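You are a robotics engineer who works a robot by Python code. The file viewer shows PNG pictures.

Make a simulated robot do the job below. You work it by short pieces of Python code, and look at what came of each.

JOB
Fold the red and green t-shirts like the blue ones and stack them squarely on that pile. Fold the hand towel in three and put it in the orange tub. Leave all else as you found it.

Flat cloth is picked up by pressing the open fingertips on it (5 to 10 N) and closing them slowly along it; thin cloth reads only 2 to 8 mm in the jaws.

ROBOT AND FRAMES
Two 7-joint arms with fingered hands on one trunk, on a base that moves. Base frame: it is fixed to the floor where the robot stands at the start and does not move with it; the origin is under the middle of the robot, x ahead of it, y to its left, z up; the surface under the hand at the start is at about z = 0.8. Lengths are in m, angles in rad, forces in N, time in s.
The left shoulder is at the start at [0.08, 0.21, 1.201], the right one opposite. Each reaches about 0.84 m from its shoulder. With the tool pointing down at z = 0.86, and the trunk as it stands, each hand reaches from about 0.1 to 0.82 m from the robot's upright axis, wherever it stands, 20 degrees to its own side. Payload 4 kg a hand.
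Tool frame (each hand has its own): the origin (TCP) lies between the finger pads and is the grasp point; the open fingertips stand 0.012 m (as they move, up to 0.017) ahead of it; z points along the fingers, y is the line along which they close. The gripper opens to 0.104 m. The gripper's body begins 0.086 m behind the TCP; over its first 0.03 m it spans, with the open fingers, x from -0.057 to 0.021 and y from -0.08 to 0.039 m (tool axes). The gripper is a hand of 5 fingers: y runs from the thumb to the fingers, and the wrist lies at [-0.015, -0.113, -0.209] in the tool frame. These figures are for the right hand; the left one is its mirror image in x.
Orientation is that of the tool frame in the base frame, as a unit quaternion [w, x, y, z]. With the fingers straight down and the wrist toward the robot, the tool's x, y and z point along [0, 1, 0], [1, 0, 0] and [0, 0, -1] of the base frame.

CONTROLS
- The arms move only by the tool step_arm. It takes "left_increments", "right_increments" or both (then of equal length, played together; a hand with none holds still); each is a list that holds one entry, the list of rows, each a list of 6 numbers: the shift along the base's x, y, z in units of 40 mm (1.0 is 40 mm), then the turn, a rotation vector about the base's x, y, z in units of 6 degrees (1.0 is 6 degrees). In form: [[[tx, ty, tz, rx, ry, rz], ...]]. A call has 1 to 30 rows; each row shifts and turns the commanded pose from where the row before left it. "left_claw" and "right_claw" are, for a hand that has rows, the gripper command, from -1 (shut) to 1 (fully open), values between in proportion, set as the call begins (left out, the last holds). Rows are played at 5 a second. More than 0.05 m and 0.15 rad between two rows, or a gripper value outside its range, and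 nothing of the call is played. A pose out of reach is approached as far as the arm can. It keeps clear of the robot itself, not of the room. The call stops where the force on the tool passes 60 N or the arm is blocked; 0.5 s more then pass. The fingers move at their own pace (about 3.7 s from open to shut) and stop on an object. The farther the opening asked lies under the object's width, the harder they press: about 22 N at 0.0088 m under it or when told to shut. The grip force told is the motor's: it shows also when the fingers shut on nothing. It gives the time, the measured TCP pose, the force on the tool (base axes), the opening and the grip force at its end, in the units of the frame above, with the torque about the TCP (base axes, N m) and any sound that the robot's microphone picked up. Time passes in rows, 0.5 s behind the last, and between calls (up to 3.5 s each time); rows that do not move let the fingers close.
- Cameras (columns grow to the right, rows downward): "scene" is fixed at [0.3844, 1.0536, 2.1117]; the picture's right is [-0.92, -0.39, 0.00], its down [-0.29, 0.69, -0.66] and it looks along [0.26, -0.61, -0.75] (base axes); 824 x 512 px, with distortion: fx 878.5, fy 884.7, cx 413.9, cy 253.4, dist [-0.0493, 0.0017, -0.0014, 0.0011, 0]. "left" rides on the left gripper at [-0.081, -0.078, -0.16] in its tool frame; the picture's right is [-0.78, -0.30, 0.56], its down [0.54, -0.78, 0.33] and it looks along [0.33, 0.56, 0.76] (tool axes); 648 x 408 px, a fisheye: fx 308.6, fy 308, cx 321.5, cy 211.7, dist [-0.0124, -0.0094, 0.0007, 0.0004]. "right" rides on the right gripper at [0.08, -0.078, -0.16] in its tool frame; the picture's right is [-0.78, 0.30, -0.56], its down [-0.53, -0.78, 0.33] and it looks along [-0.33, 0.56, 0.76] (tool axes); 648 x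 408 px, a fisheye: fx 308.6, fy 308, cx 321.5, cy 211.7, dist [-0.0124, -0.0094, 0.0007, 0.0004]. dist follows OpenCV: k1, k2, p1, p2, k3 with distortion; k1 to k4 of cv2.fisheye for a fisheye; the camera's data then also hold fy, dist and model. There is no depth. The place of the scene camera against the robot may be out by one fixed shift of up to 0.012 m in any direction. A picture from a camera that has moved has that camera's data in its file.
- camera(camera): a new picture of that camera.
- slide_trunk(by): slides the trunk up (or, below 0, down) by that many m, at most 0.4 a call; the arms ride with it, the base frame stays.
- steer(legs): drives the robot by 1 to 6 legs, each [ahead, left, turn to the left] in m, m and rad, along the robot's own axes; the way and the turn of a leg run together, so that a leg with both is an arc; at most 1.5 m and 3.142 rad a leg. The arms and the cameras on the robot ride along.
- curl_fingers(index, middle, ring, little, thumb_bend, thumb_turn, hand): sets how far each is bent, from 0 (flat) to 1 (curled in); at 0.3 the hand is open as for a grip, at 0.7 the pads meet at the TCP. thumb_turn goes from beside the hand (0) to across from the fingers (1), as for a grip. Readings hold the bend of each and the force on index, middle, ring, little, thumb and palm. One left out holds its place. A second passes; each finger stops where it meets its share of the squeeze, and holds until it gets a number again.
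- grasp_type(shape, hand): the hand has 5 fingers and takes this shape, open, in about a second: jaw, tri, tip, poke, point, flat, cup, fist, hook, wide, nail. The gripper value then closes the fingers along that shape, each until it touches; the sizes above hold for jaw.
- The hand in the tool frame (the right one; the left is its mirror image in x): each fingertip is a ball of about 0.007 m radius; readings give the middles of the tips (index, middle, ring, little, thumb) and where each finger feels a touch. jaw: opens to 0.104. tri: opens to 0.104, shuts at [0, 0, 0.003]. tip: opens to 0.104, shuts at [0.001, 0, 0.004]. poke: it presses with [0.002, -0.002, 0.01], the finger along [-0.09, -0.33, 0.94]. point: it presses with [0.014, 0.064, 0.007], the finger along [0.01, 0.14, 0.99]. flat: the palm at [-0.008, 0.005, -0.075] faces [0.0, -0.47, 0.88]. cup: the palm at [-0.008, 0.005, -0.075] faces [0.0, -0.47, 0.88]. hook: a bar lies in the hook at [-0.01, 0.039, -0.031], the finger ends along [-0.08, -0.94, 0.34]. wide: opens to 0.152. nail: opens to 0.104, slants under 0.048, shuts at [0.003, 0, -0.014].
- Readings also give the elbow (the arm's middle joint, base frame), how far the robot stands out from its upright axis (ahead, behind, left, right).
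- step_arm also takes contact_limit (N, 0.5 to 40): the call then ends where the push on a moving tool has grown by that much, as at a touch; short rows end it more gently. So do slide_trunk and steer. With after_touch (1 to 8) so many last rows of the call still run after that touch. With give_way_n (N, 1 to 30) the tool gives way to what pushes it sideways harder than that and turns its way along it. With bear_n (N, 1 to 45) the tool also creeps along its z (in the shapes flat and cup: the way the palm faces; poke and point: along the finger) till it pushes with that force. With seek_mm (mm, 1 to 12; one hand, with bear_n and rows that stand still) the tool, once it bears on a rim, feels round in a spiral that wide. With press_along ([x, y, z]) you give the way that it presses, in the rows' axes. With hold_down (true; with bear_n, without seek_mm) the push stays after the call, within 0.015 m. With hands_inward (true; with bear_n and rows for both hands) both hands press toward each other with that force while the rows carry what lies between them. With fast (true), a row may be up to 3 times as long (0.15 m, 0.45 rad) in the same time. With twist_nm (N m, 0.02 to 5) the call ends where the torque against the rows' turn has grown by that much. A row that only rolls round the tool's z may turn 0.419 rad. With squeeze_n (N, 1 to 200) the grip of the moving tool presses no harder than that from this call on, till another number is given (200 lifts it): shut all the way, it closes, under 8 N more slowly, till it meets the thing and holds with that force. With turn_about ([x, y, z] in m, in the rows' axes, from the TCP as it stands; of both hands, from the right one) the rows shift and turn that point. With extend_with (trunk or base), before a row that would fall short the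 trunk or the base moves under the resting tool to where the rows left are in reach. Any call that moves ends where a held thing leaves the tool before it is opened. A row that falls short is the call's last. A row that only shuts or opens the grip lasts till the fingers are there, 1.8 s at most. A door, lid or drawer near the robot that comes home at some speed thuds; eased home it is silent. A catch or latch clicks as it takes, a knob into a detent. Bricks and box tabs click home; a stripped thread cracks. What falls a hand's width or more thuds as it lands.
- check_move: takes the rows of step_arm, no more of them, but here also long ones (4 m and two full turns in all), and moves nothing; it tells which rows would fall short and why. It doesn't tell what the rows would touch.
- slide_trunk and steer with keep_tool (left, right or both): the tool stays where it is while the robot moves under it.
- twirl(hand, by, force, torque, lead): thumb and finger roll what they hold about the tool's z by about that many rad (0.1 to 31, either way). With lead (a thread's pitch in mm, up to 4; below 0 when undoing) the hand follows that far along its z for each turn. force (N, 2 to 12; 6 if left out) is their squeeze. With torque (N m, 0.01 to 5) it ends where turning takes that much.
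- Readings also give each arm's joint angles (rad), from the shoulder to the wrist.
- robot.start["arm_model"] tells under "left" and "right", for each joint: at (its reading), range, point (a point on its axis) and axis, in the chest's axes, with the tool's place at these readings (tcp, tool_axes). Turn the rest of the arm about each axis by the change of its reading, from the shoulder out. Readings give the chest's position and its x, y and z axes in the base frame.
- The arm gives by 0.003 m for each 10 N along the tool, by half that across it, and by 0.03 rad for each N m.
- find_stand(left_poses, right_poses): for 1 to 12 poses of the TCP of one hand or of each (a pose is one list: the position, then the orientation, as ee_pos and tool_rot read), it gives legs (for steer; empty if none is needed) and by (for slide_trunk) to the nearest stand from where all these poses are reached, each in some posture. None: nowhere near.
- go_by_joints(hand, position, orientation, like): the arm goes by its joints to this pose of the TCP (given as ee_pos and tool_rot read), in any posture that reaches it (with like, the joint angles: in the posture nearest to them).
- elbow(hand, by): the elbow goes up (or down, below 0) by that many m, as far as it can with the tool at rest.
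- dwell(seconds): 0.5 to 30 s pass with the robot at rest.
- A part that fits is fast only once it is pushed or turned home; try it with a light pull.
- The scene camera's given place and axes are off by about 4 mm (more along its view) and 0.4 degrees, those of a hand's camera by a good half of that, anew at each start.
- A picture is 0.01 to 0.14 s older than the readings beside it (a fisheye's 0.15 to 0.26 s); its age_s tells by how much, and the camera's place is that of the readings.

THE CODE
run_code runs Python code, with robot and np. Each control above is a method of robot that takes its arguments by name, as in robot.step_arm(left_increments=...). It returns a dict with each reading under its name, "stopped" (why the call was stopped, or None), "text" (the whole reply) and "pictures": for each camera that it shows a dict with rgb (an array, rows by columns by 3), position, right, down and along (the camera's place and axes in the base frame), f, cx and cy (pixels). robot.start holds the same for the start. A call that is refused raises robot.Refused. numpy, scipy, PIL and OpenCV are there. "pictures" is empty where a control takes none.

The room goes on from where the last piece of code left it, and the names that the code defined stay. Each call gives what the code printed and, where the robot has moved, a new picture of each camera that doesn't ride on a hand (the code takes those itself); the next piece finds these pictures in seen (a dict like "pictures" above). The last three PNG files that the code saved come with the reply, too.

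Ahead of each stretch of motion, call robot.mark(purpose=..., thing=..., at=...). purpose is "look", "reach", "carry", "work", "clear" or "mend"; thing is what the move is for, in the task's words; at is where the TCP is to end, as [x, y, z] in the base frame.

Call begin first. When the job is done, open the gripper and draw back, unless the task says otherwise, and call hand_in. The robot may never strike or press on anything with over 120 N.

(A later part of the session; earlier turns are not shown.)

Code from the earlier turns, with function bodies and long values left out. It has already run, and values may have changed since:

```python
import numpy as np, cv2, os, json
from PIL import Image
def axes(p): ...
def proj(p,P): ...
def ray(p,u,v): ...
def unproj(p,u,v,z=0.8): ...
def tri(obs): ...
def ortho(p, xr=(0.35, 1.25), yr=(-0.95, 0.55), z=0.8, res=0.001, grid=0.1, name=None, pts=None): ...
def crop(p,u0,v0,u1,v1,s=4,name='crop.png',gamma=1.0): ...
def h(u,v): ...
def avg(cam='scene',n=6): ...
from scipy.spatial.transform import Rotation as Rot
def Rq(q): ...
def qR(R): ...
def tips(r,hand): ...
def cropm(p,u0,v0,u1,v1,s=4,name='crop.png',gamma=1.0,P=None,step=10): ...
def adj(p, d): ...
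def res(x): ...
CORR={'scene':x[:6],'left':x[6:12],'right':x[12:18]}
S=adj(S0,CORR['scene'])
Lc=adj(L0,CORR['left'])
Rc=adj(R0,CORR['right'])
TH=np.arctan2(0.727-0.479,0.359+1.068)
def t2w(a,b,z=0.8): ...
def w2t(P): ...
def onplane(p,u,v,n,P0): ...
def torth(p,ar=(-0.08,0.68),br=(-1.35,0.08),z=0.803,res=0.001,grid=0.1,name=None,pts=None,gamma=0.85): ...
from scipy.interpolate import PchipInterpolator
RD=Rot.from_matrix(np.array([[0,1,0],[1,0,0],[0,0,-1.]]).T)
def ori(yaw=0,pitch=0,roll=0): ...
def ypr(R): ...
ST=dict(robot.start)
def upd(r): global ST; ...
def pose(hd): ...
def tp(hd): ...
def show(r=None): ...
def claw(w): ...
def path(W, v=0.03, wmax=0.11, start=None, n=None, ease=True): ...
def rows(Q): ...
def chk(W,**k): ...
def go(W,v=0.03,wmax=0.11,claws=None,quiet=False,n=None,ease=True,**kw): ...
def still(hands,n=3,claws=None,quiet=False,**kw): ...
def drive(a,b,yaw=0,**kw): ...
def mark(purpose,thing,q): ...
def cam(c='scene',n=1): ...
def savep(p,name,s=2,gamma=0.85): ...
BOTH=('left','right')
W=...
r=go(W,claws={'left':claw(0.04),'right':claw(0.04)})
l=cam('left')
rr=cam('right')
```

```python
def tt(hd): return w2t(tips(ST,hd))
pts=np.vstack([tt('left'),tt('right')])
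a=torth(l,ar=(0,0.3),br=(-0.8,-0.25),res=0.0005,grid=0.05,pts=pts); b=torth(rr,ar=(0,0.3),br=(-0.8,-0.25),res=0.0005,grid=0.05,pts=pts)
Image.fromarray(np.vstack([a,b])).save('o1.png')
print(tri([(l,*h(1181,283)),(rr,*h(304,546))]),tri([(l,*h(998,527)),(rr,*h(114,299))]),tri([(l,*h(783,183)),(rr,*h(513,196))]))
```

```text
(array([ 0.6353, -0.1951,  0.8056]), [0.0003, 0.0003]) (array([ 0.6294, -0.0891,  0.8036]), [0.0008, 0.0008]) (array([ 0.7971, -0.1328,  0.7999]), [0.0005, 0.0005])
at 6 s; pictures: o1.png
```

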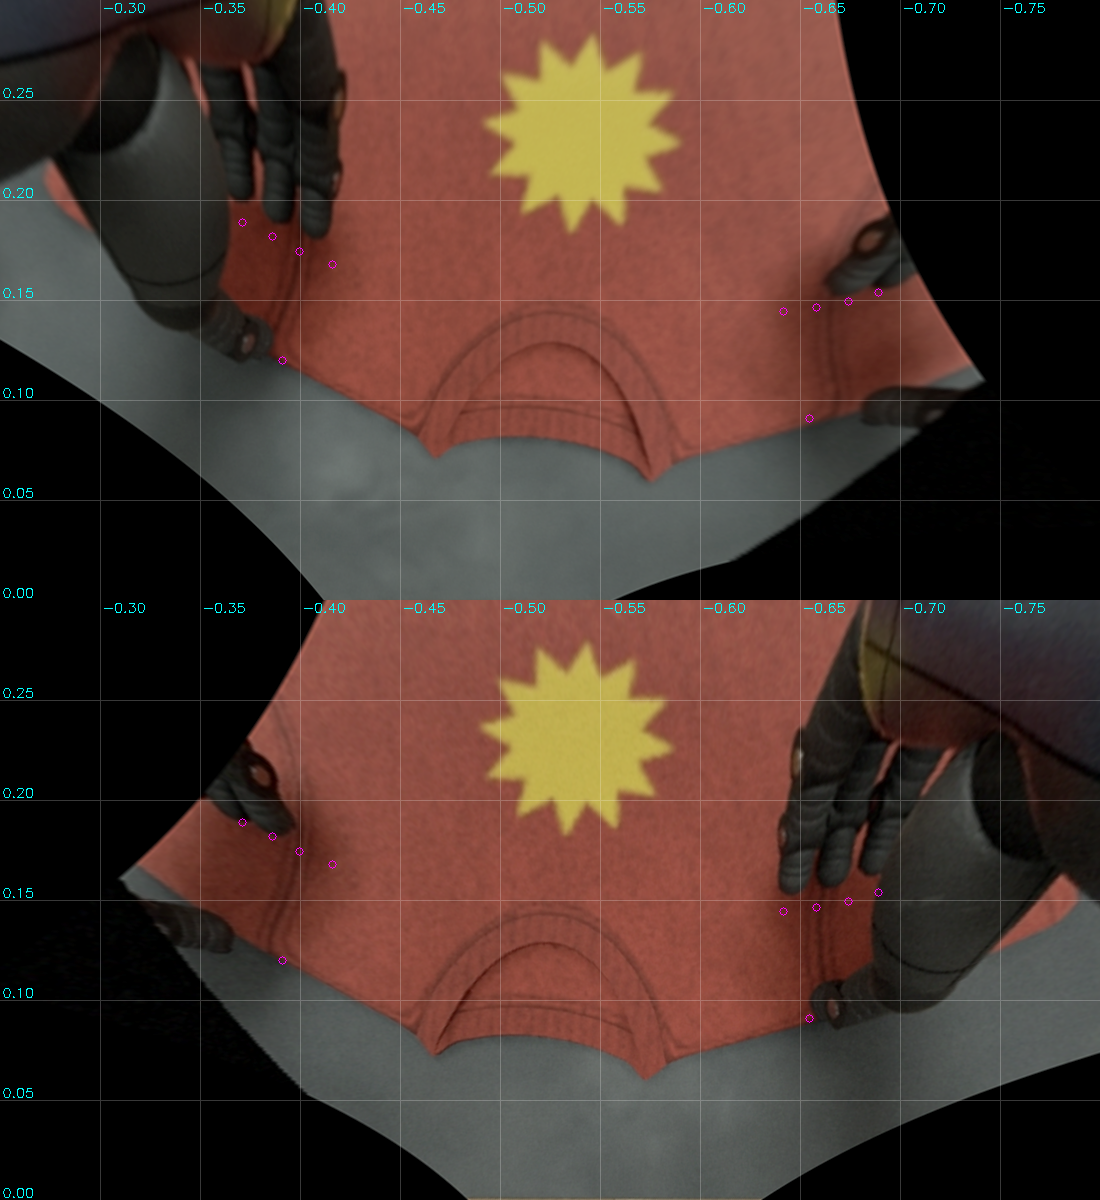

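```python
a={hd+'_increments':[[[0,0,-0.25,0,0,0],[0,0,-0.18,0,0,0]]+[[0]*6]*5] for hd in BOTH}
r=upd(robot.step_arm(**a,bear_n=7)); show(r); print(r['text'][:300])
```

```text
stopped: None t 7.5
left [ 0.1462 -0.4002  0.8133] [-21.5   0.8   0.2] F [0.4, 1.6, 7.8] open 0.0384 grip 0.0 ff [0.1, 0.0, 0.0, 0.1, 0.0, 0.1] elb [-0.21 -0.18  1.01]
right [ 0.1191 -0.6509  0.8124] [ 8.5  0.8 -0.1] F [-2.8, 0.1, 7.2] open 0.04 grip 0.1 ff [0.0, 0.0, 0.0, 0.1, 0.4, 0.0] elb [-0.28 -0.71  0.93]
base [-0.49  -0.511] -0.0 chest z 1.2006
t: 7.5
left_ee_pos: [0.6916, -0.0102, 0.8133]
left_tool_rot: [0.004, 0.775, 0.632, 0.006]
left_wrist_force: [0.4, 1.6, 7.8]
left_mean force: [0.95, 1.57, 6.78]
left_moment: [-0.23, 0.0, -0.07]
left_opening: 0.0384
left_grip_force: 0.0
left_shape: jaw
left_bend: [0.55, 0.55, 0.55, 0.55, 0.55, 1.0]
le
at 8 s; pictures: scene
```

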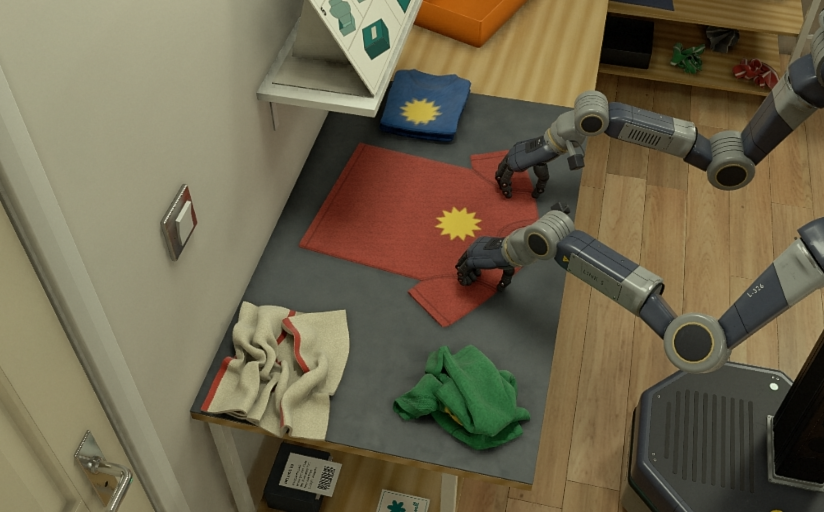

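```python
r=still(BOTH,n=9,claws={'left':-1,'right':-1},bear_n=7)
print(r['text'])
l=cam('left'); rr=cam('right')
def both(l,rr,name='h.png',g=0.7):
    a=l['rgb'][130:408,200:520]; b=rr['rgb'][130:408,128:448]
    im=np.hstack([a,b]); im=(255*(im/255.)**g).astype(np.uint8)
    Image.fromarray(im).resize((1600,695),Image.BICUBIC).save(name)
both(l,rr)
```

```text
stopped: None t 11.5
left [ 0.1465 -0.4     0.8137] [-21.5   0.5   0. ] F [1.0, 1.6, 7.5] open 0.0 grip 21.9 ff [0.1, 0.1, 0.1, 0.0, 0.1, 0.1] elb [-0.21 -0.18  1.01]
right [ 0.1188 -0.6503  0.8131] [ 8.5  0.6 -0. ] F [-2.9, 2.5, 6.7] open 0.0 grip 22.2 ff [0.0, 0.1, 0.0, 0.1, 0.0, 0.0] elb [-0.28 -0.71  0.93]
base [-0.49  -0.511] -0.0 chest z 1.2006
t: 11.5
left_ee_pos: [0.6918, -0.01, 0.8137]
left_tool_rot: [0.003, 0.775, 0.632, 0.003]
left_wrist_force: [1.0, 1.6, 7.5]
left_mean force: [0.9, 1.54, 6.79]
left_moment: [-0.23, 0.15, -0.05]
left_opening: 0.0
left_grip_force: 21.9
left_shape: jaw
left_bend: [0.67, 0.71, 0.72, 0.72, 0.7, 1.0]
left_finger forces: [0.1, 0.1, 0.1, 0.0, 0.1, 0.1]
left_fingertips: [[-0.0078, 0.0049, 0.005], [0.0103, 0.0038, 0.004], [0.027, 0.0, 0.0012], [0.0427, 0.0017, -0.0118], [-0.0019, -0.0099, 0.004]]
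left_joint angles: [0.447, 0.908, -1.171, 1.105, 0.7, -0.922, 0.182]
left_elbow: [0.303, 0.143, 1.01]
right_ee_pos: [0.7074, -0.2614, 0.8131]
right_tool_rot: [0.003, 0.585, 0.811, 0.004]
right_wrist_force: [-2.9, 2.5, 6.7]
right_mean force: [-3.04, 2.15, 6.48]
right_moment: [-0.14, -0.38, -0.31]
right_opening: 0.0
right_grip_force: 22.2
right_shape: jaw
right_bend: [0.68, 0.71, 0.71, 0.72, 0.7, 1.0]
right_finger forces: [0.0, 0.1, 0.0, 0.1, 0.0, 0.0]
right_fingertips: [[0.0076, 0.0042, 0.0056], [-0.0114, 0.0049, 0.0039], [-0.027, 0.0006, 0.0009], [-0.0432, 0.0026, -0.0118], [-0.0003, -0.0075, 0.0043]]
right_joint angles: [-0.051, 0.52, -0.056, 1.295, 0.058, -1.159, -0.044]
right_elbow: [0.327, -0.392, 0.93]
left joints allow a turn about the tool's z of: [1.047, -1.745]
right joints allow a turn about the tool's z of: [1.92, -1.571]
trunk travel left (down, up): [-0.576, 0.264]
robot x, y, heading: [0.0836, -0.2282, 0.172]
stands out: [0.69, 0.27, 0.4, 0.28]
chest position: [0.0844, -0.2268, 1.2006]
chest axes: [[0.985, 0.1725, -0.0013], [-0.1725, 0.985, -0.0005], [0.0012, 0.0007, 1.0]]
at 12 s; pictures: scene, h.png
```

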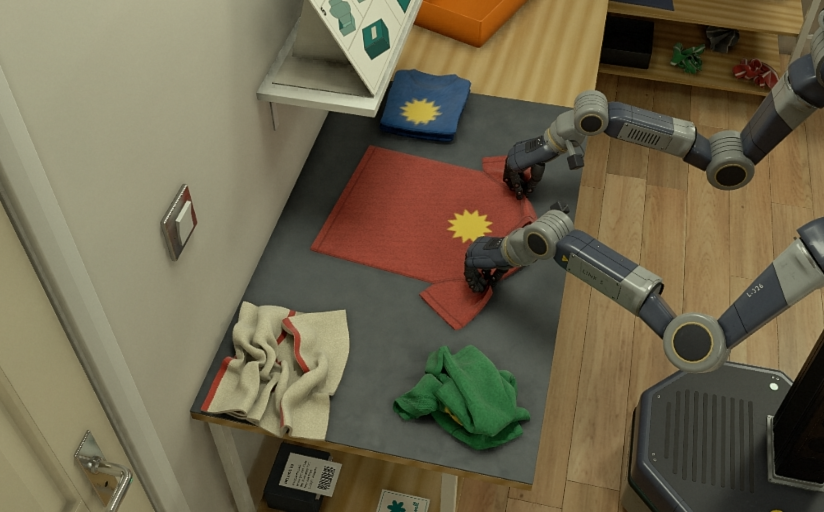

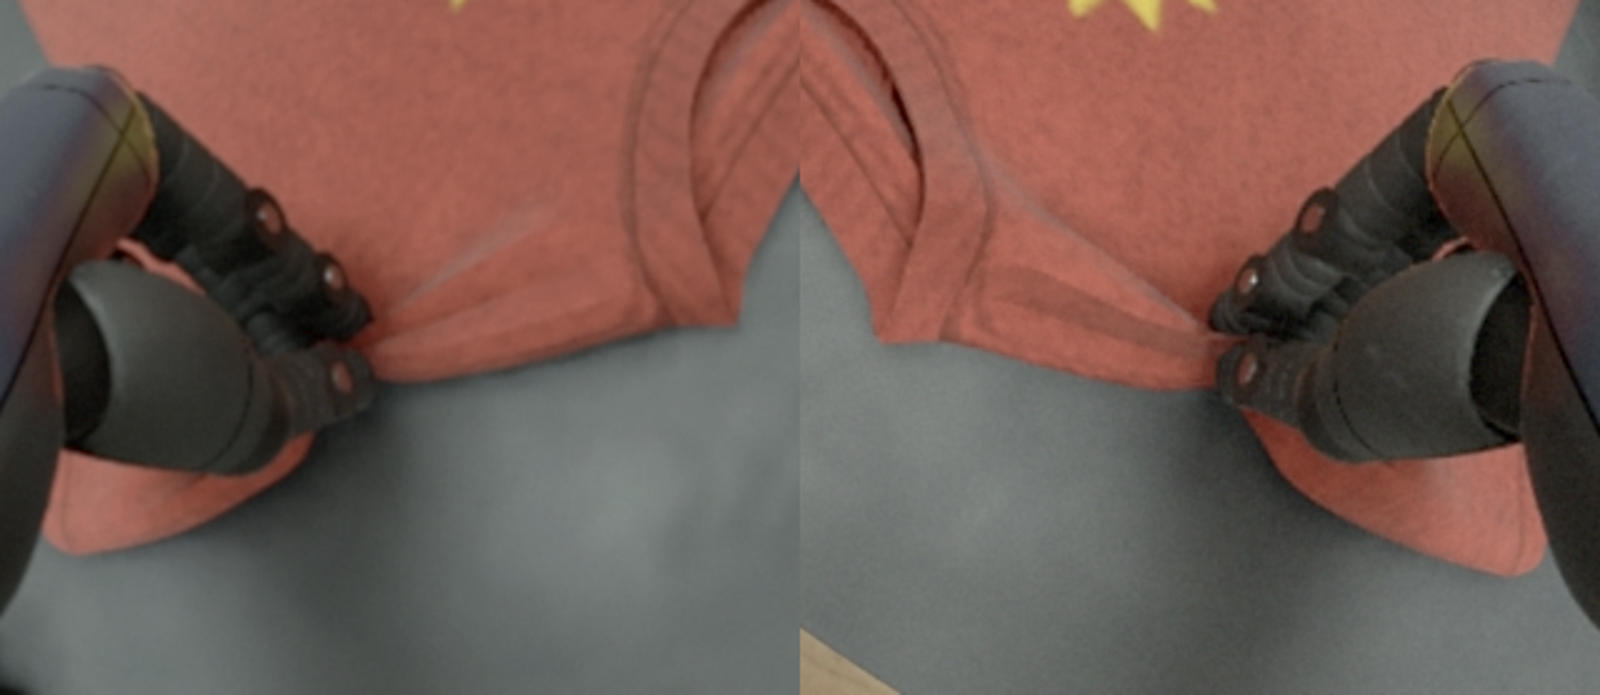

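```python
W={'left':[(0.13,-0.397,0.90,-20,0,0),(0.06,-0.387,1.06,-17,12,0),(-0.035,-0.379,1.19,-15,25,0)],
   'right':[(0.108,-0.648,0.90,10,0,0),(0.05,-0.639,1.06,13,12,0),(-0.035,-0.631,1.19,15,25,0)]}
chk(W)
mark('work','red t-shirt',(-0.035,-0.505,1.19))
r=go({k:v[:1] for k,v in W.items()},v=0.02)
l=cam('left'); rr=cam('right'); both(l,rr)
```

```text
17 rows: every row is in reach
left fingertips at the last pose, as now bent (base frame): [[0.515, -0.029, 1.183], [0.515, -0.011, 1.184], [0.512, 0.006, 1.185], [0.51, 0.022, 1.197], [0.501, -0.022, 1.178]]
right fingertips at the last pose, as now bent (base frame): [[0.554, -0.26, 1.182], [0.562, -0.277, 1.183], [0.563, -0.294, 1.184], [0.567, -0.31, 1.196], [0.547, -0.272, 1.178]]
stopped: None t 13.2
left [ 0.129  -0.3976  0.8963] [-19.8  -0.5   0.1] F [0.2, -0.6, -0.5] open 0.0 grip 22.1 ff [0.0, 0.1, 0.1, 0.0, 0.1, 0.0] elb [-0.2  -0.17  1.03]
right [ 0.1077 -0.648   0.8953] [10.1 -0.5 -0.1] F [-1.5, 2.6, -0.9] open 0.0 grip 22.1 ff [0.0, 0.1, 0.0, 0.0, 0.0, 0.0] elb [-0.25 -0.71  0.94]
base [-0.49  -0.511] -0.0 chest z 1.2008
at 14 s; pictures: scene, h.png
```

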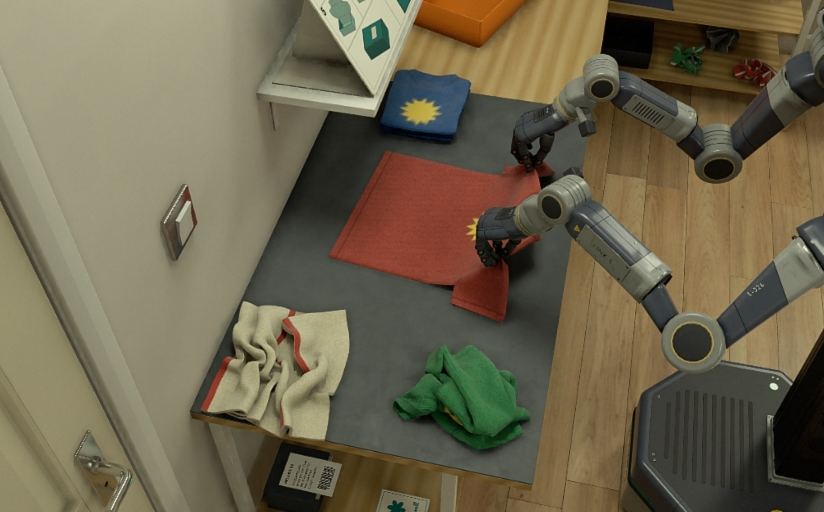

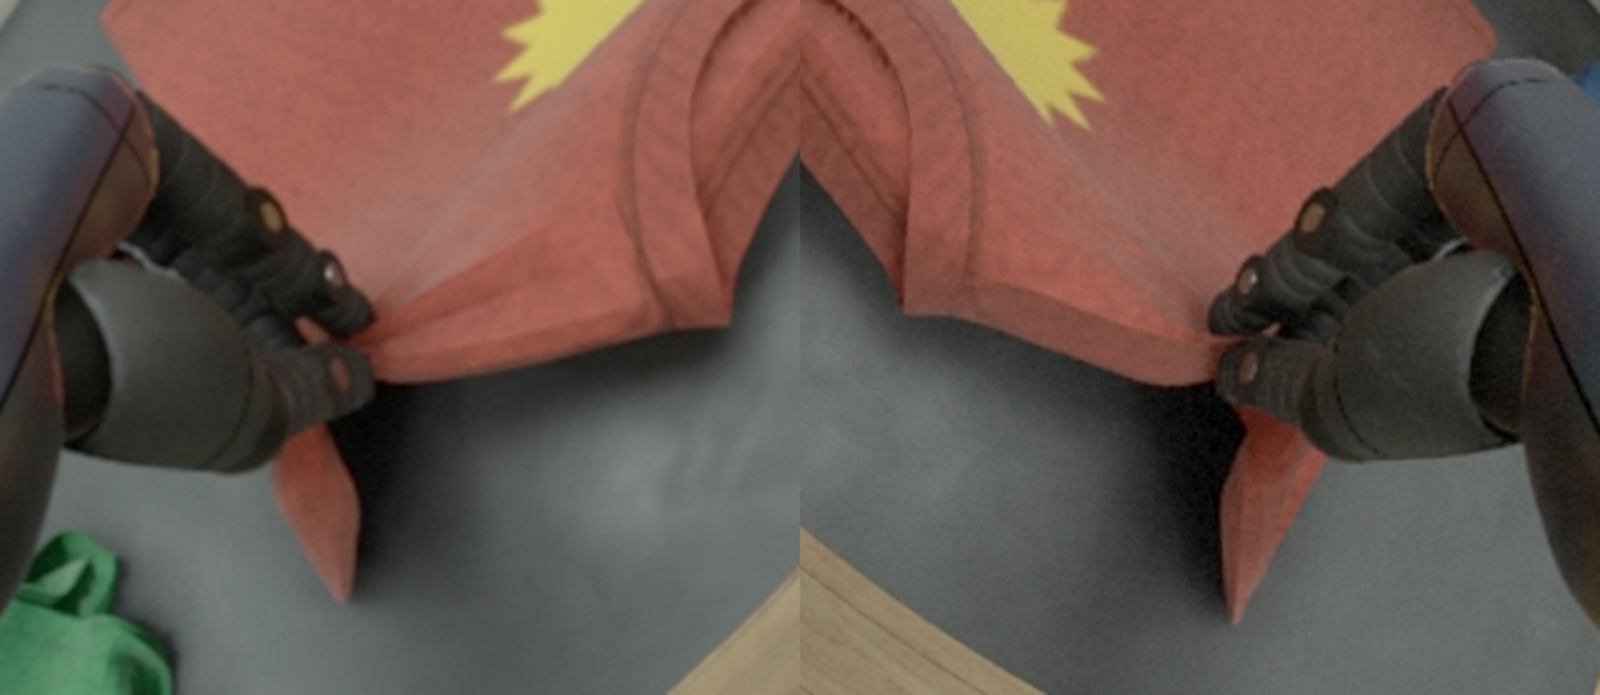

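```python
r=go({k:v[1:] for k,v in W.items()},v=0.03)
l=cam('left'); rr=cam('right')
def both2(l,rr,name='h.png',g=0.75):
    im=np.hstack([l['rgb'][:,40:608],rr['rgb'][:,40:608]]); im=(255*(im/255.)**g).astype(np.uint8)
    Image.fromarray(im).resize((1704,612),Image.BICUBIC).save(name)
both2(l,rr)
s=cam(); cropm(s,380,60,760,380,3,'c1.png',0.8,step=0)
```

```text
stopped: None t 17.0
left [-0.0347 -0.3791  1.1895] [-15.1  24.9   0.1] F [1.2, 0.2, -1.7] open 0.0 grip 22.3 ff [0.0, 0.0, 0.1, 0.0, 0.0, 0.0] elb [-0.2  -0.1   1.12]
right [-0.0361 -0.6316  1.1897] [15.  24.7  0. ] F [-2.0, 1.6, -1.0] open 0.0 grip 21.6 ff [0.0, 0.0, 0.1, 0.1, 0.1, 0.0] elb [-0.16 -0.82  1.07]
base [-0.49  -0.511] -0.0 chest z 1.201
at 19 s; pictures: scene, h.png, c1.png
```

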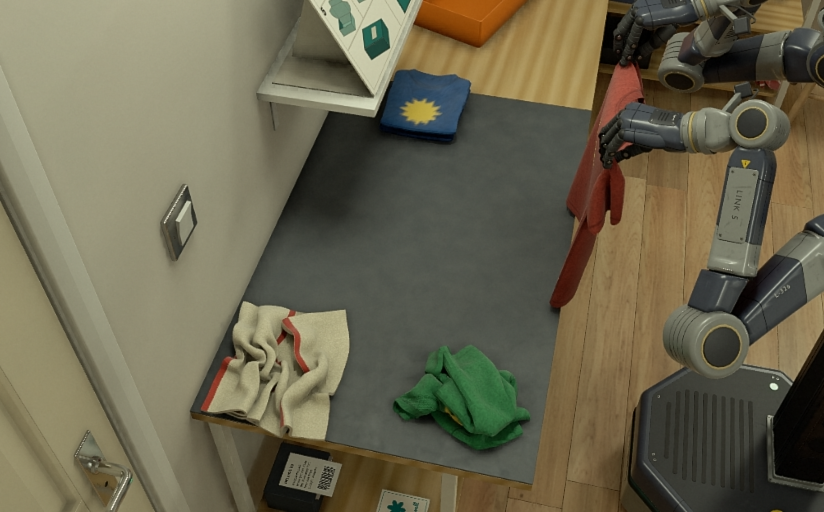

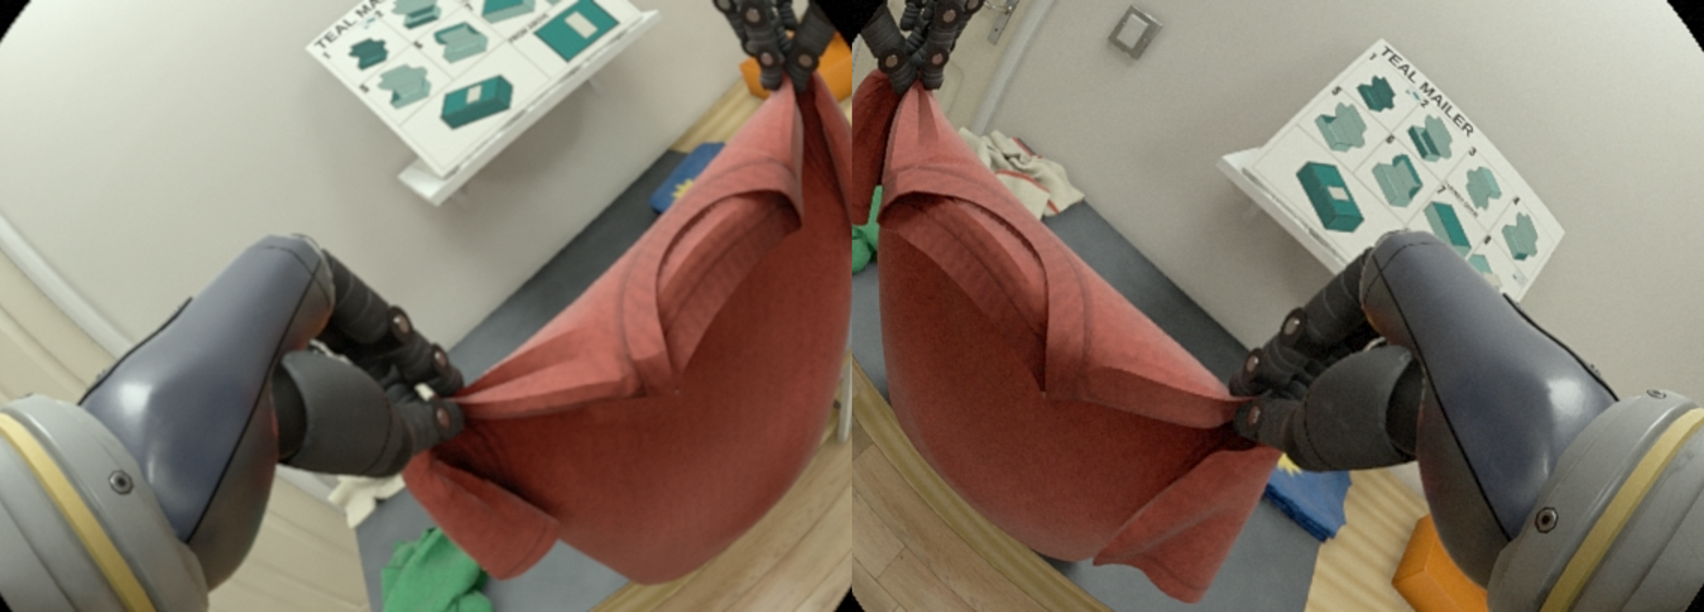

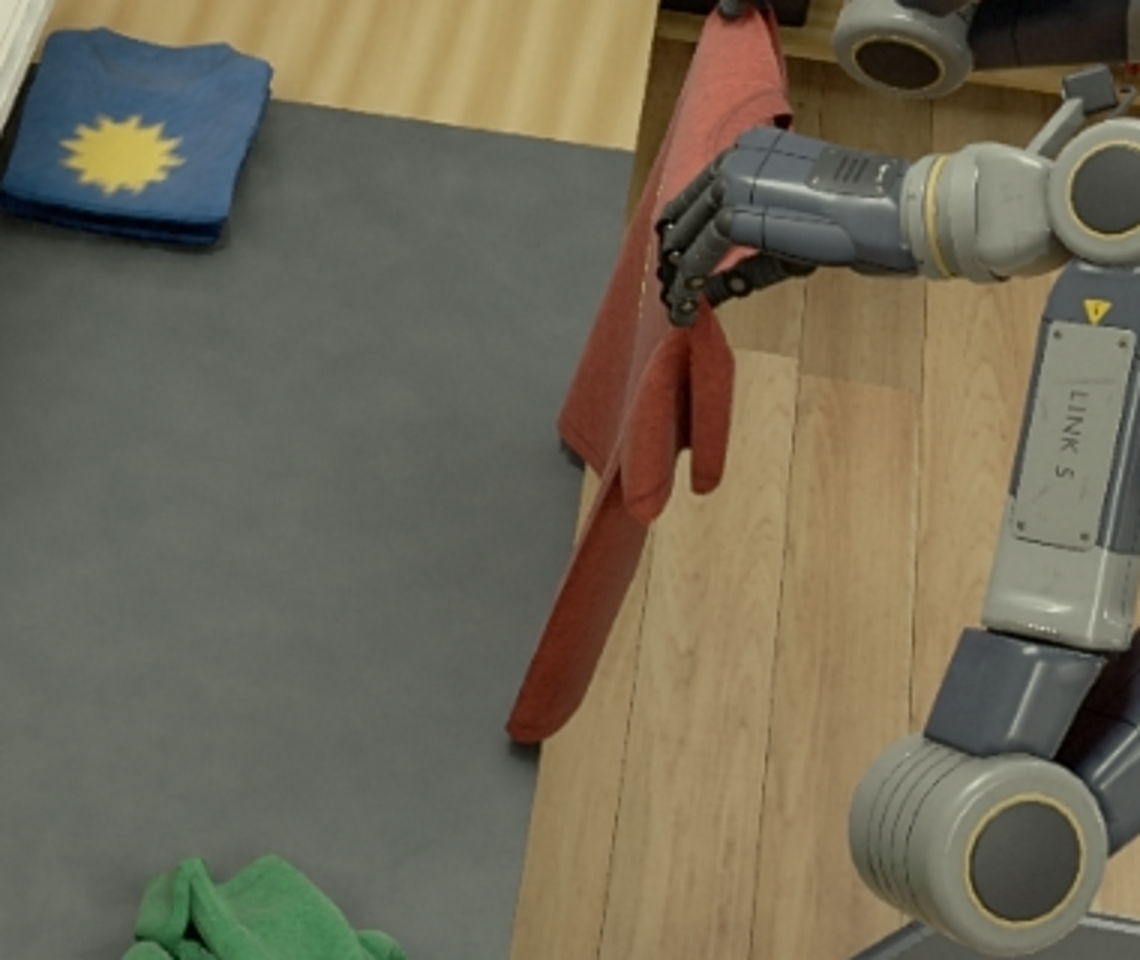

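```python
W={'left':[(-0.075,-0.379,1.17,-15,18,0),(-0.07,-0.379,1.05,-15,12,0)],
   'right':[(-0.075,-0.631,1.17,15,18,0),(-0.07,-0.631,1.05,15,12,0)]}
chk(W)
mark('work','red t-shirt',(0.17,-0.505,1.05))
r=go(W,v=0.025)
s=cam(); cropm(s,380,60,760,380,3,'c1.png',0.8,step=0)
```

```text
7 rows: every row is in reach
left fingertips at the last pose, as now bent (base frame): [[0.482, -0.035, 1.047], [0.479, -0.015, 1.048], [0.478, 0.001, 1.049], [0.478, 0.017, 1.062], [0.469, -0.027, 1.045]]
right fingertips at the last pose, as now bent (base frame): [[0.519, -0.265, 1.047], [0.528, -0.282, 1.047], [0.53, -0.299, 1.049], [0.536, -0.314, 1.062], [0.513, -0.278, 1.044]]
stopped: None t 22.4
left [-0.0698 -0.3787  1.0504] [-15.1  12.4  -0.1] F [1.3, -0.1, -1.6] open 0.0 grip 22.5 ff [0.0, 0.1, 0.0, 0.0, 0.0, 0.1] elb [-0.26 -0.07  1.08]
right [-0.0693 -0.6312  1.0501] [14.8 12.4  0. ] F [-0.1, 1.0, 0.6] open 0.0 grip 21.5 ff [0.0, 0.0, 0.0, 0.1, 0.1, 0.0] elb [-0.25 -0.94  1.07]
base [-0.49  -0.511] -0.0 chest z 1.2007
at 23 s; pictures: scene, c1.png
```

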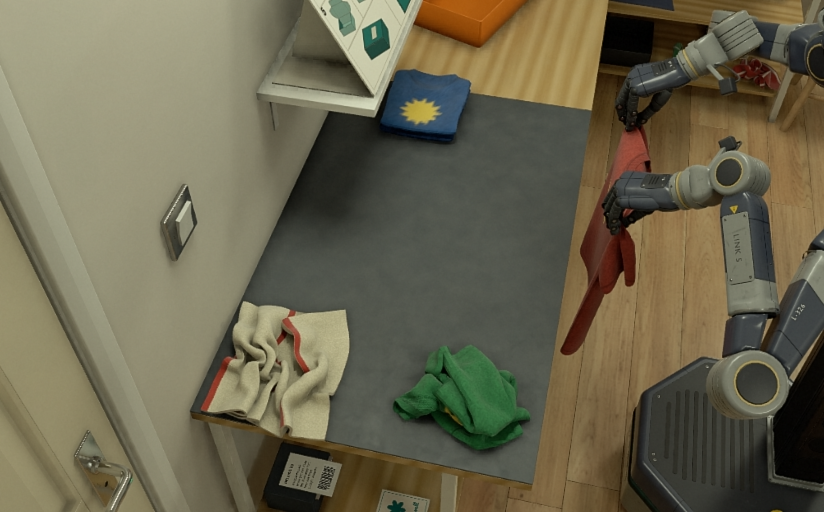

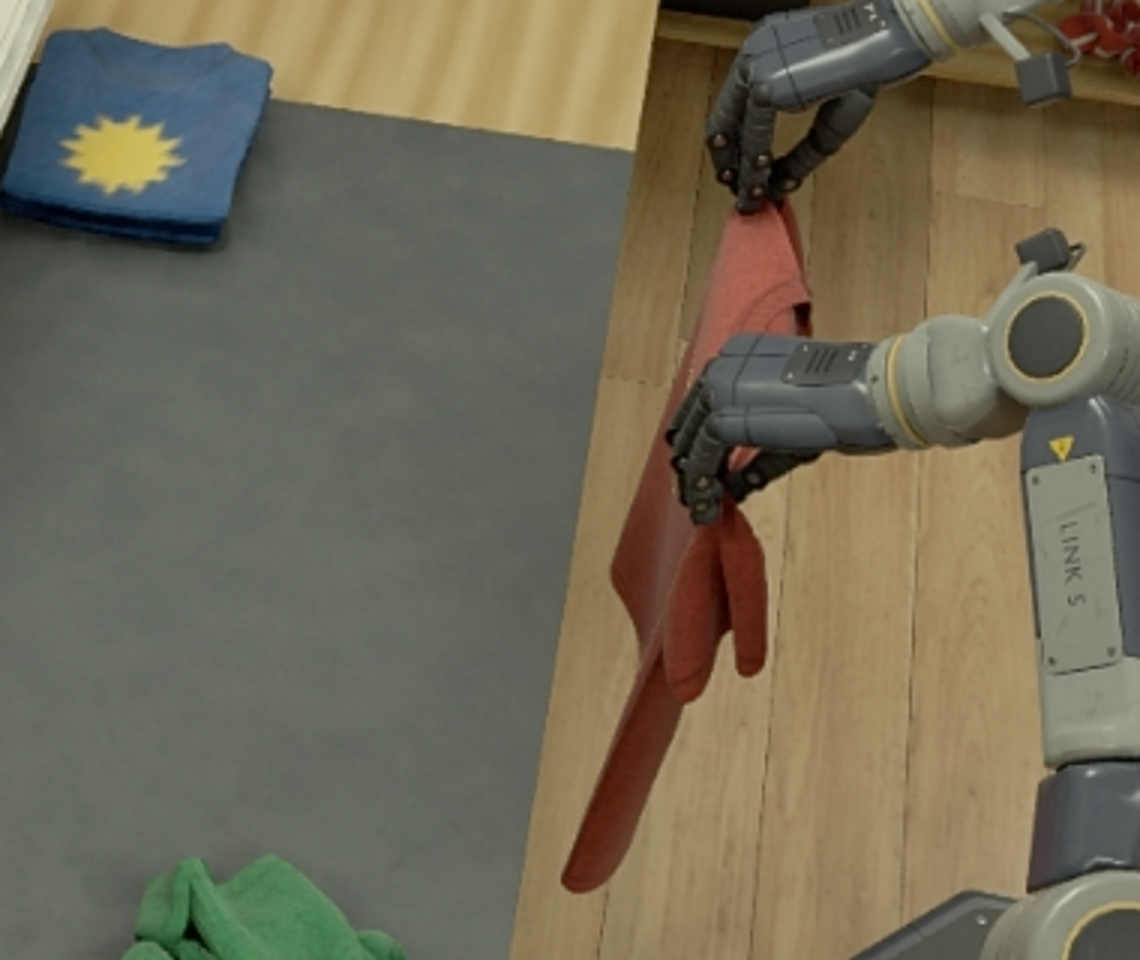

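```python
r=drive(-0.25,-0.511,0)
W={'left':[(0.27,-0.379,0.93,-15,8,0),(0.36,-0.379,0.85,-15,0,0)],
   'right':[(0.27,-0.631,0.93,15,8,0),(0.36,-0.631,0.85,15,0,0)]}
c=chk(W)
mark('work','red t-shirt',(0.36,-0.505,0.85))
if 'every row' in c['text']: r=go(W,v=0.025)
l=cam('left'); rr=cam('right'); both2(l,rr)
s=cam(); torth(s,br=(-1.1,0.05),name='o1.png')
```

```text
stopped: None t 26.2
left [ 0.1708 -0.3803  1.0504] [-15.3  12.1  -0.2] F [-0.4, 0.4, -0.8] open 0.0 grip 22.2 ff [0.0, 0.0, 0.1, 0.1, 0.1, 0.1] elb [-0.02 -0.07  1.08]
right [ 0.1707 -0.6324  1.0499] [14.6 12.4  0.1] F [-2.0, 1.0, -1.1] open 0.0 grip 22.1 ff [0.0, 0.0, 0.1, 0.0, 0.0, 0.0] elb [-0.01 -0.94  1.07]
base [-0.249 -0.51 ] 0.1 chest z 1.2007
11 rows: every row is in reach
left fingertips at the last pose, as now bent (base frame): [[0.904, 0.039, 0.844], [0.902, 0.059, 0.846], [0.901, 0.075, 0.848], [0.904, 0.091, 0.861], [0.89, 0.047, 0.845]]
right fingertips at the last pose, as now bent (base frame): [[0.942, -0.192, 0.846], [0.951, -0.209, 0.846], [0.953, -0.225, 0.849], [0.961, -0.239, 0.862], [0.935, -0.205, 0.846]]
stopped: None t 29.9
left [ 0.3596 -0.3793  0.8503] [-15.1   0.2   0. ] F [0.1, 0.0, 0.3] open 0.0 grip 21.9 ff [0.1, 0.0, 0.0, 0.0, 0.0, 0.0] elb [ 0.03 -0.13  1.05]
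right [ 0.36   -0.6309  0.8501] [15.   0.1  0.2] F [-1.0, 0.9, -0.2] open 0.0 grip 22.1 ff [0.0, 0.0, 0.0, 0.1, 0.0, 0.0] elb [ 0.03 -0.88  1.04]
base [-0.249 -0.51 ] 0.1 chest z 1.2015
at 31 s; pictures: scene, h.png, o1.png
```

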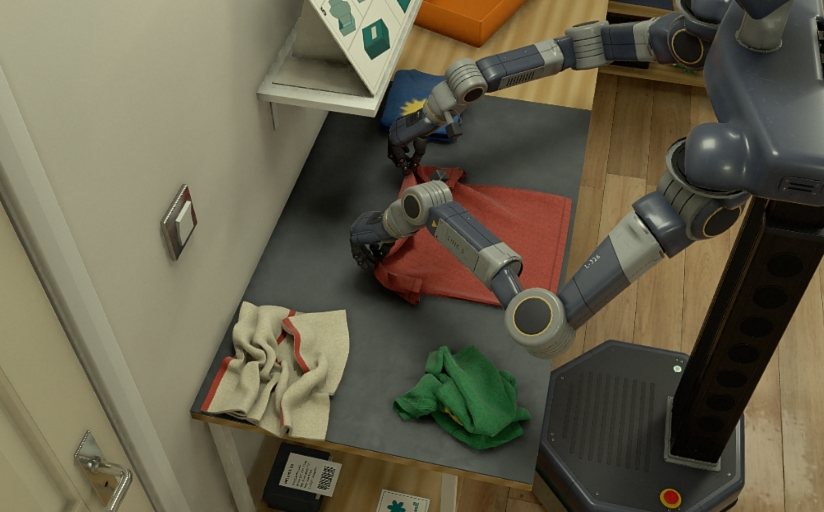

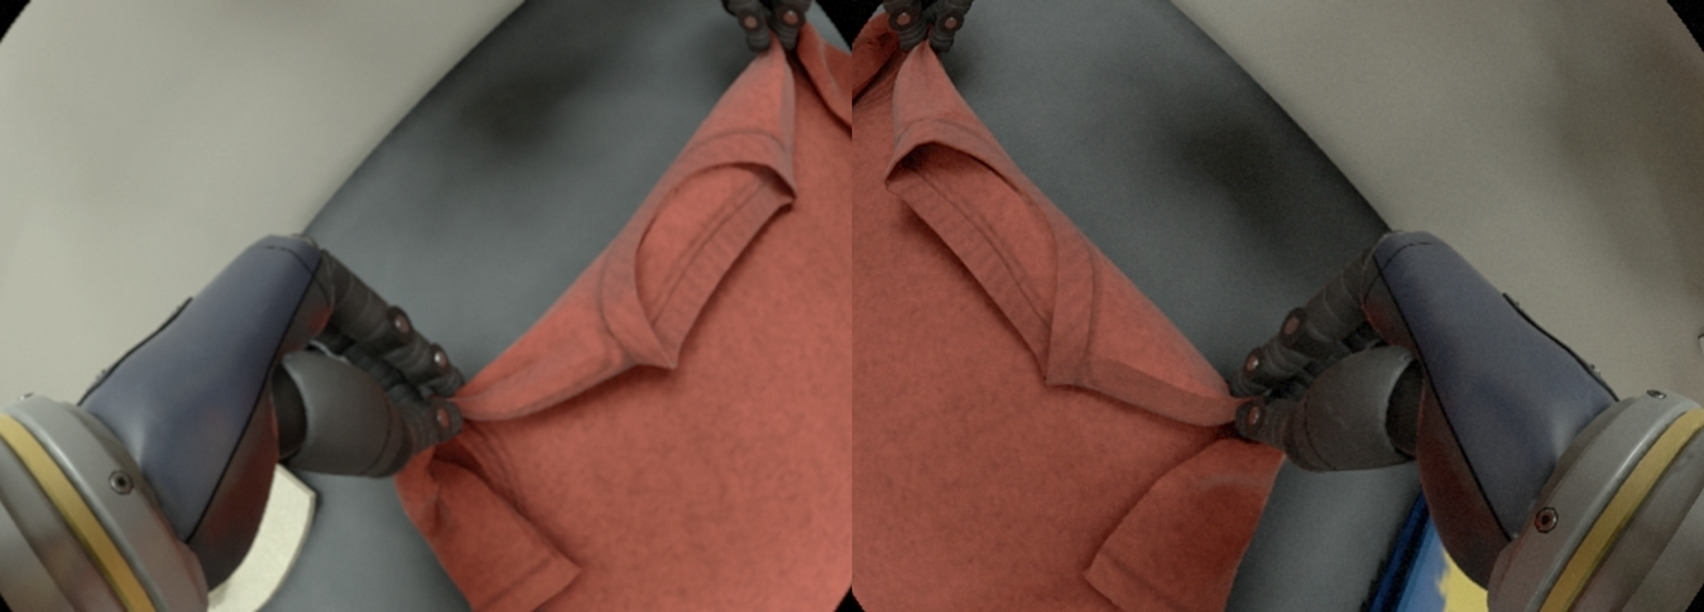

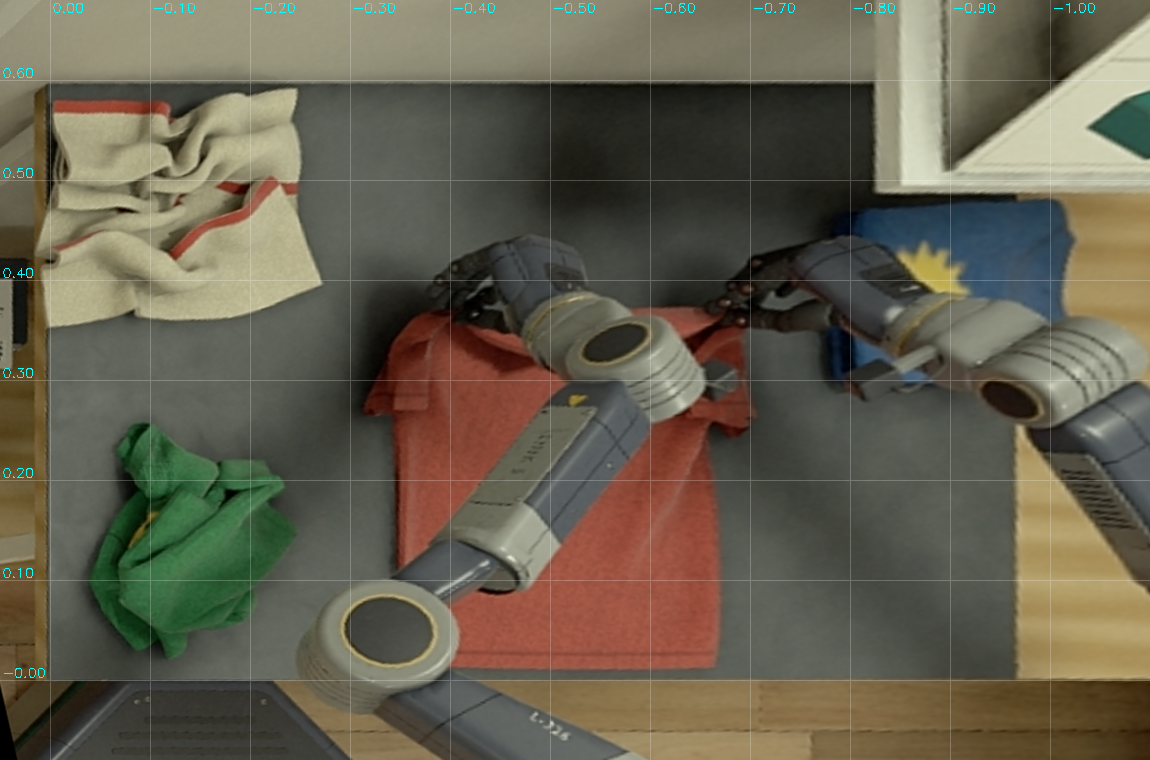

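```python
W={'left':[(0.385,-0.379,0.822,-15,-4,0)],'right':[(0.385,-0.631,0.822,15,-4,0)]}
r=go(W,v=0.02,quiet=True)
mark('clear','red t-shirt',(0.385,-0.505,0.822))
r=still(BOTH,n=4,claws={'left':claw(0.04),'right':claw(0.04)})
l=cam('left'); rr=cam('right'); both2(l,rr)
```

```text
stopped: None t 33.6
left [ 0.3851 -0.3794  0.8214] [-14.9  -4.4  -0.2] F [-0.8, 0.3, -0.8] open 0.0412 grip 0.0 ff [0.0, 0.0, 0.0, 0.0, 0.1, 0.0] elb [ 0.05 -0.16  1.06]
right [ 0.3851 -0.6313  0.8216] [15.  -4.1 -0.4] F [-0.9, 0.3, 1.1] open 0.04 grip 0.0 ff [0.1, 0.1, 0.1, 0.0, 0.1, 0.1] elb [ 0.05 -0.85  1.05]
base [-0.249 -0.51 ] 0.1 chest z 1.2014
at 34 s; pictures: scene, h.png
```

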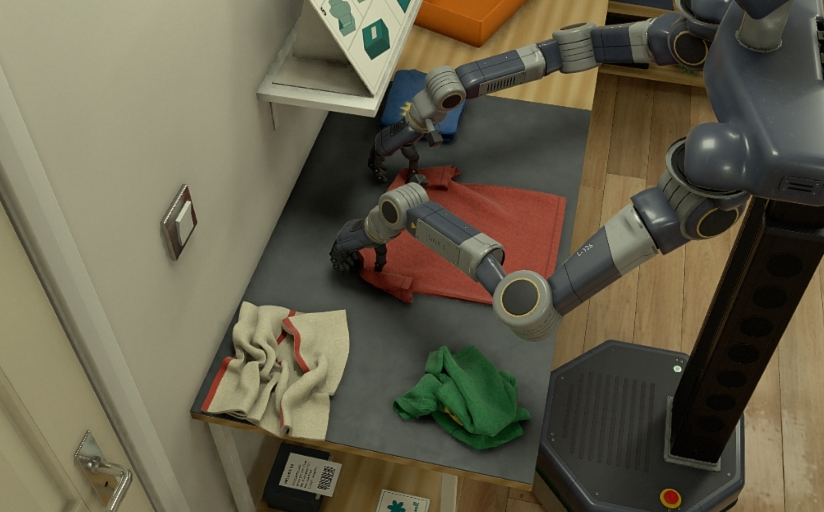

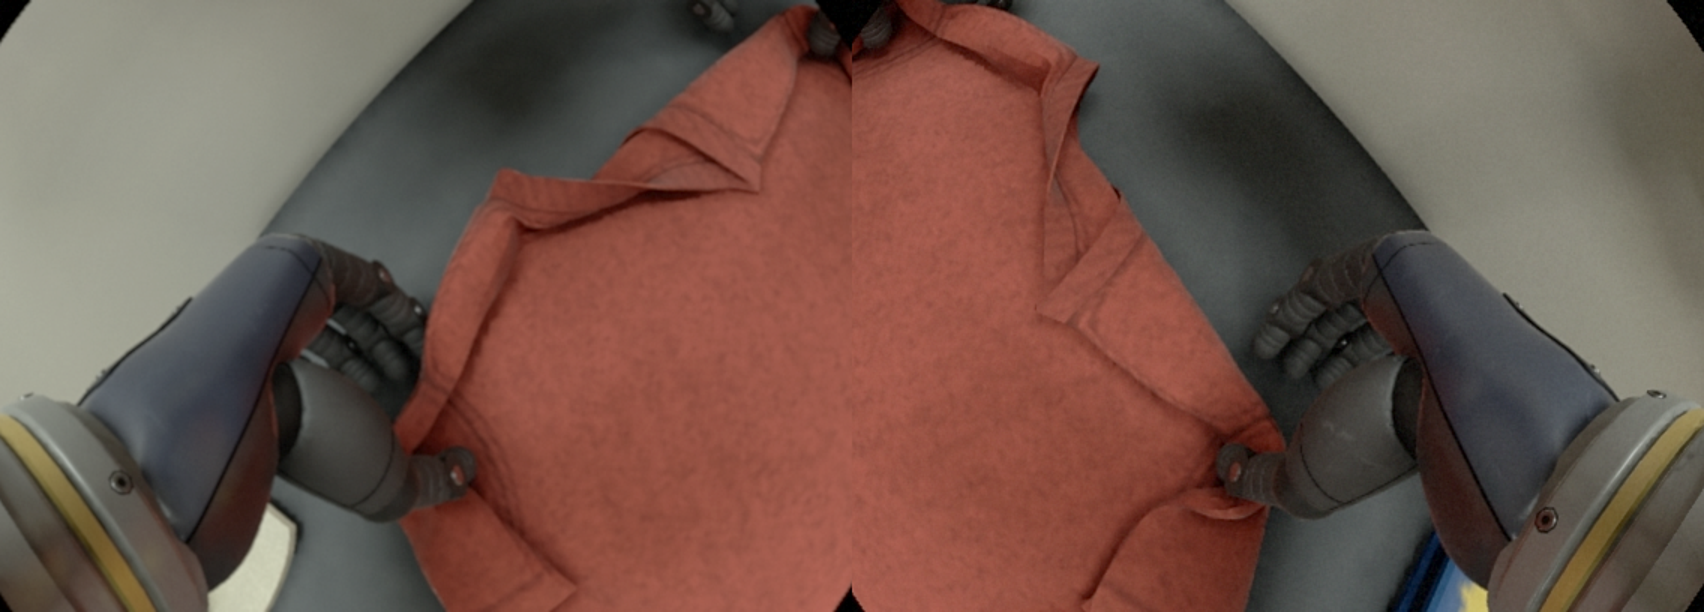

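```python
pts=np.vstack([tt('left'),tt('right')]); print(pts.round(3))
a=torth(l,ar=(0.2,0.5),br=(-0.8,-0.25),z=0.808,res=0.0005,grid=0.05,pts=pts,gamma=0.7); b=torth(rr,ar=(0.2,0.5),br=(-0.8,-0.25),z=0.808,res=0.0005,grid=0.05,pts=pts,gamma=0.7)
Image.fromarray(np.vstack([a,b])).save('o1.png')
s=cam(n=3); cropm(s,320,140,500,320,6,'c1.png',0.7,step=0)
```

```text
[[ 0.41  -0.393  0.815]
 [ 0.414 -0.376  0.815]
 [ 0.418 -0.361  0.819]
 [ 0.425 -0.346  0.831]
 [ 0.357 -0.372  0.821]
 [ 0.409 -0.619  0.816]
 [ 0.414 -0.636  0.815]
 [ 0.419 -0.651  0.819]
 [ 0.426 -0.666  0.831]
 [ 0.358 -0.639  0.821]]
at 34 s; pictures: o1.png, c1.png
```

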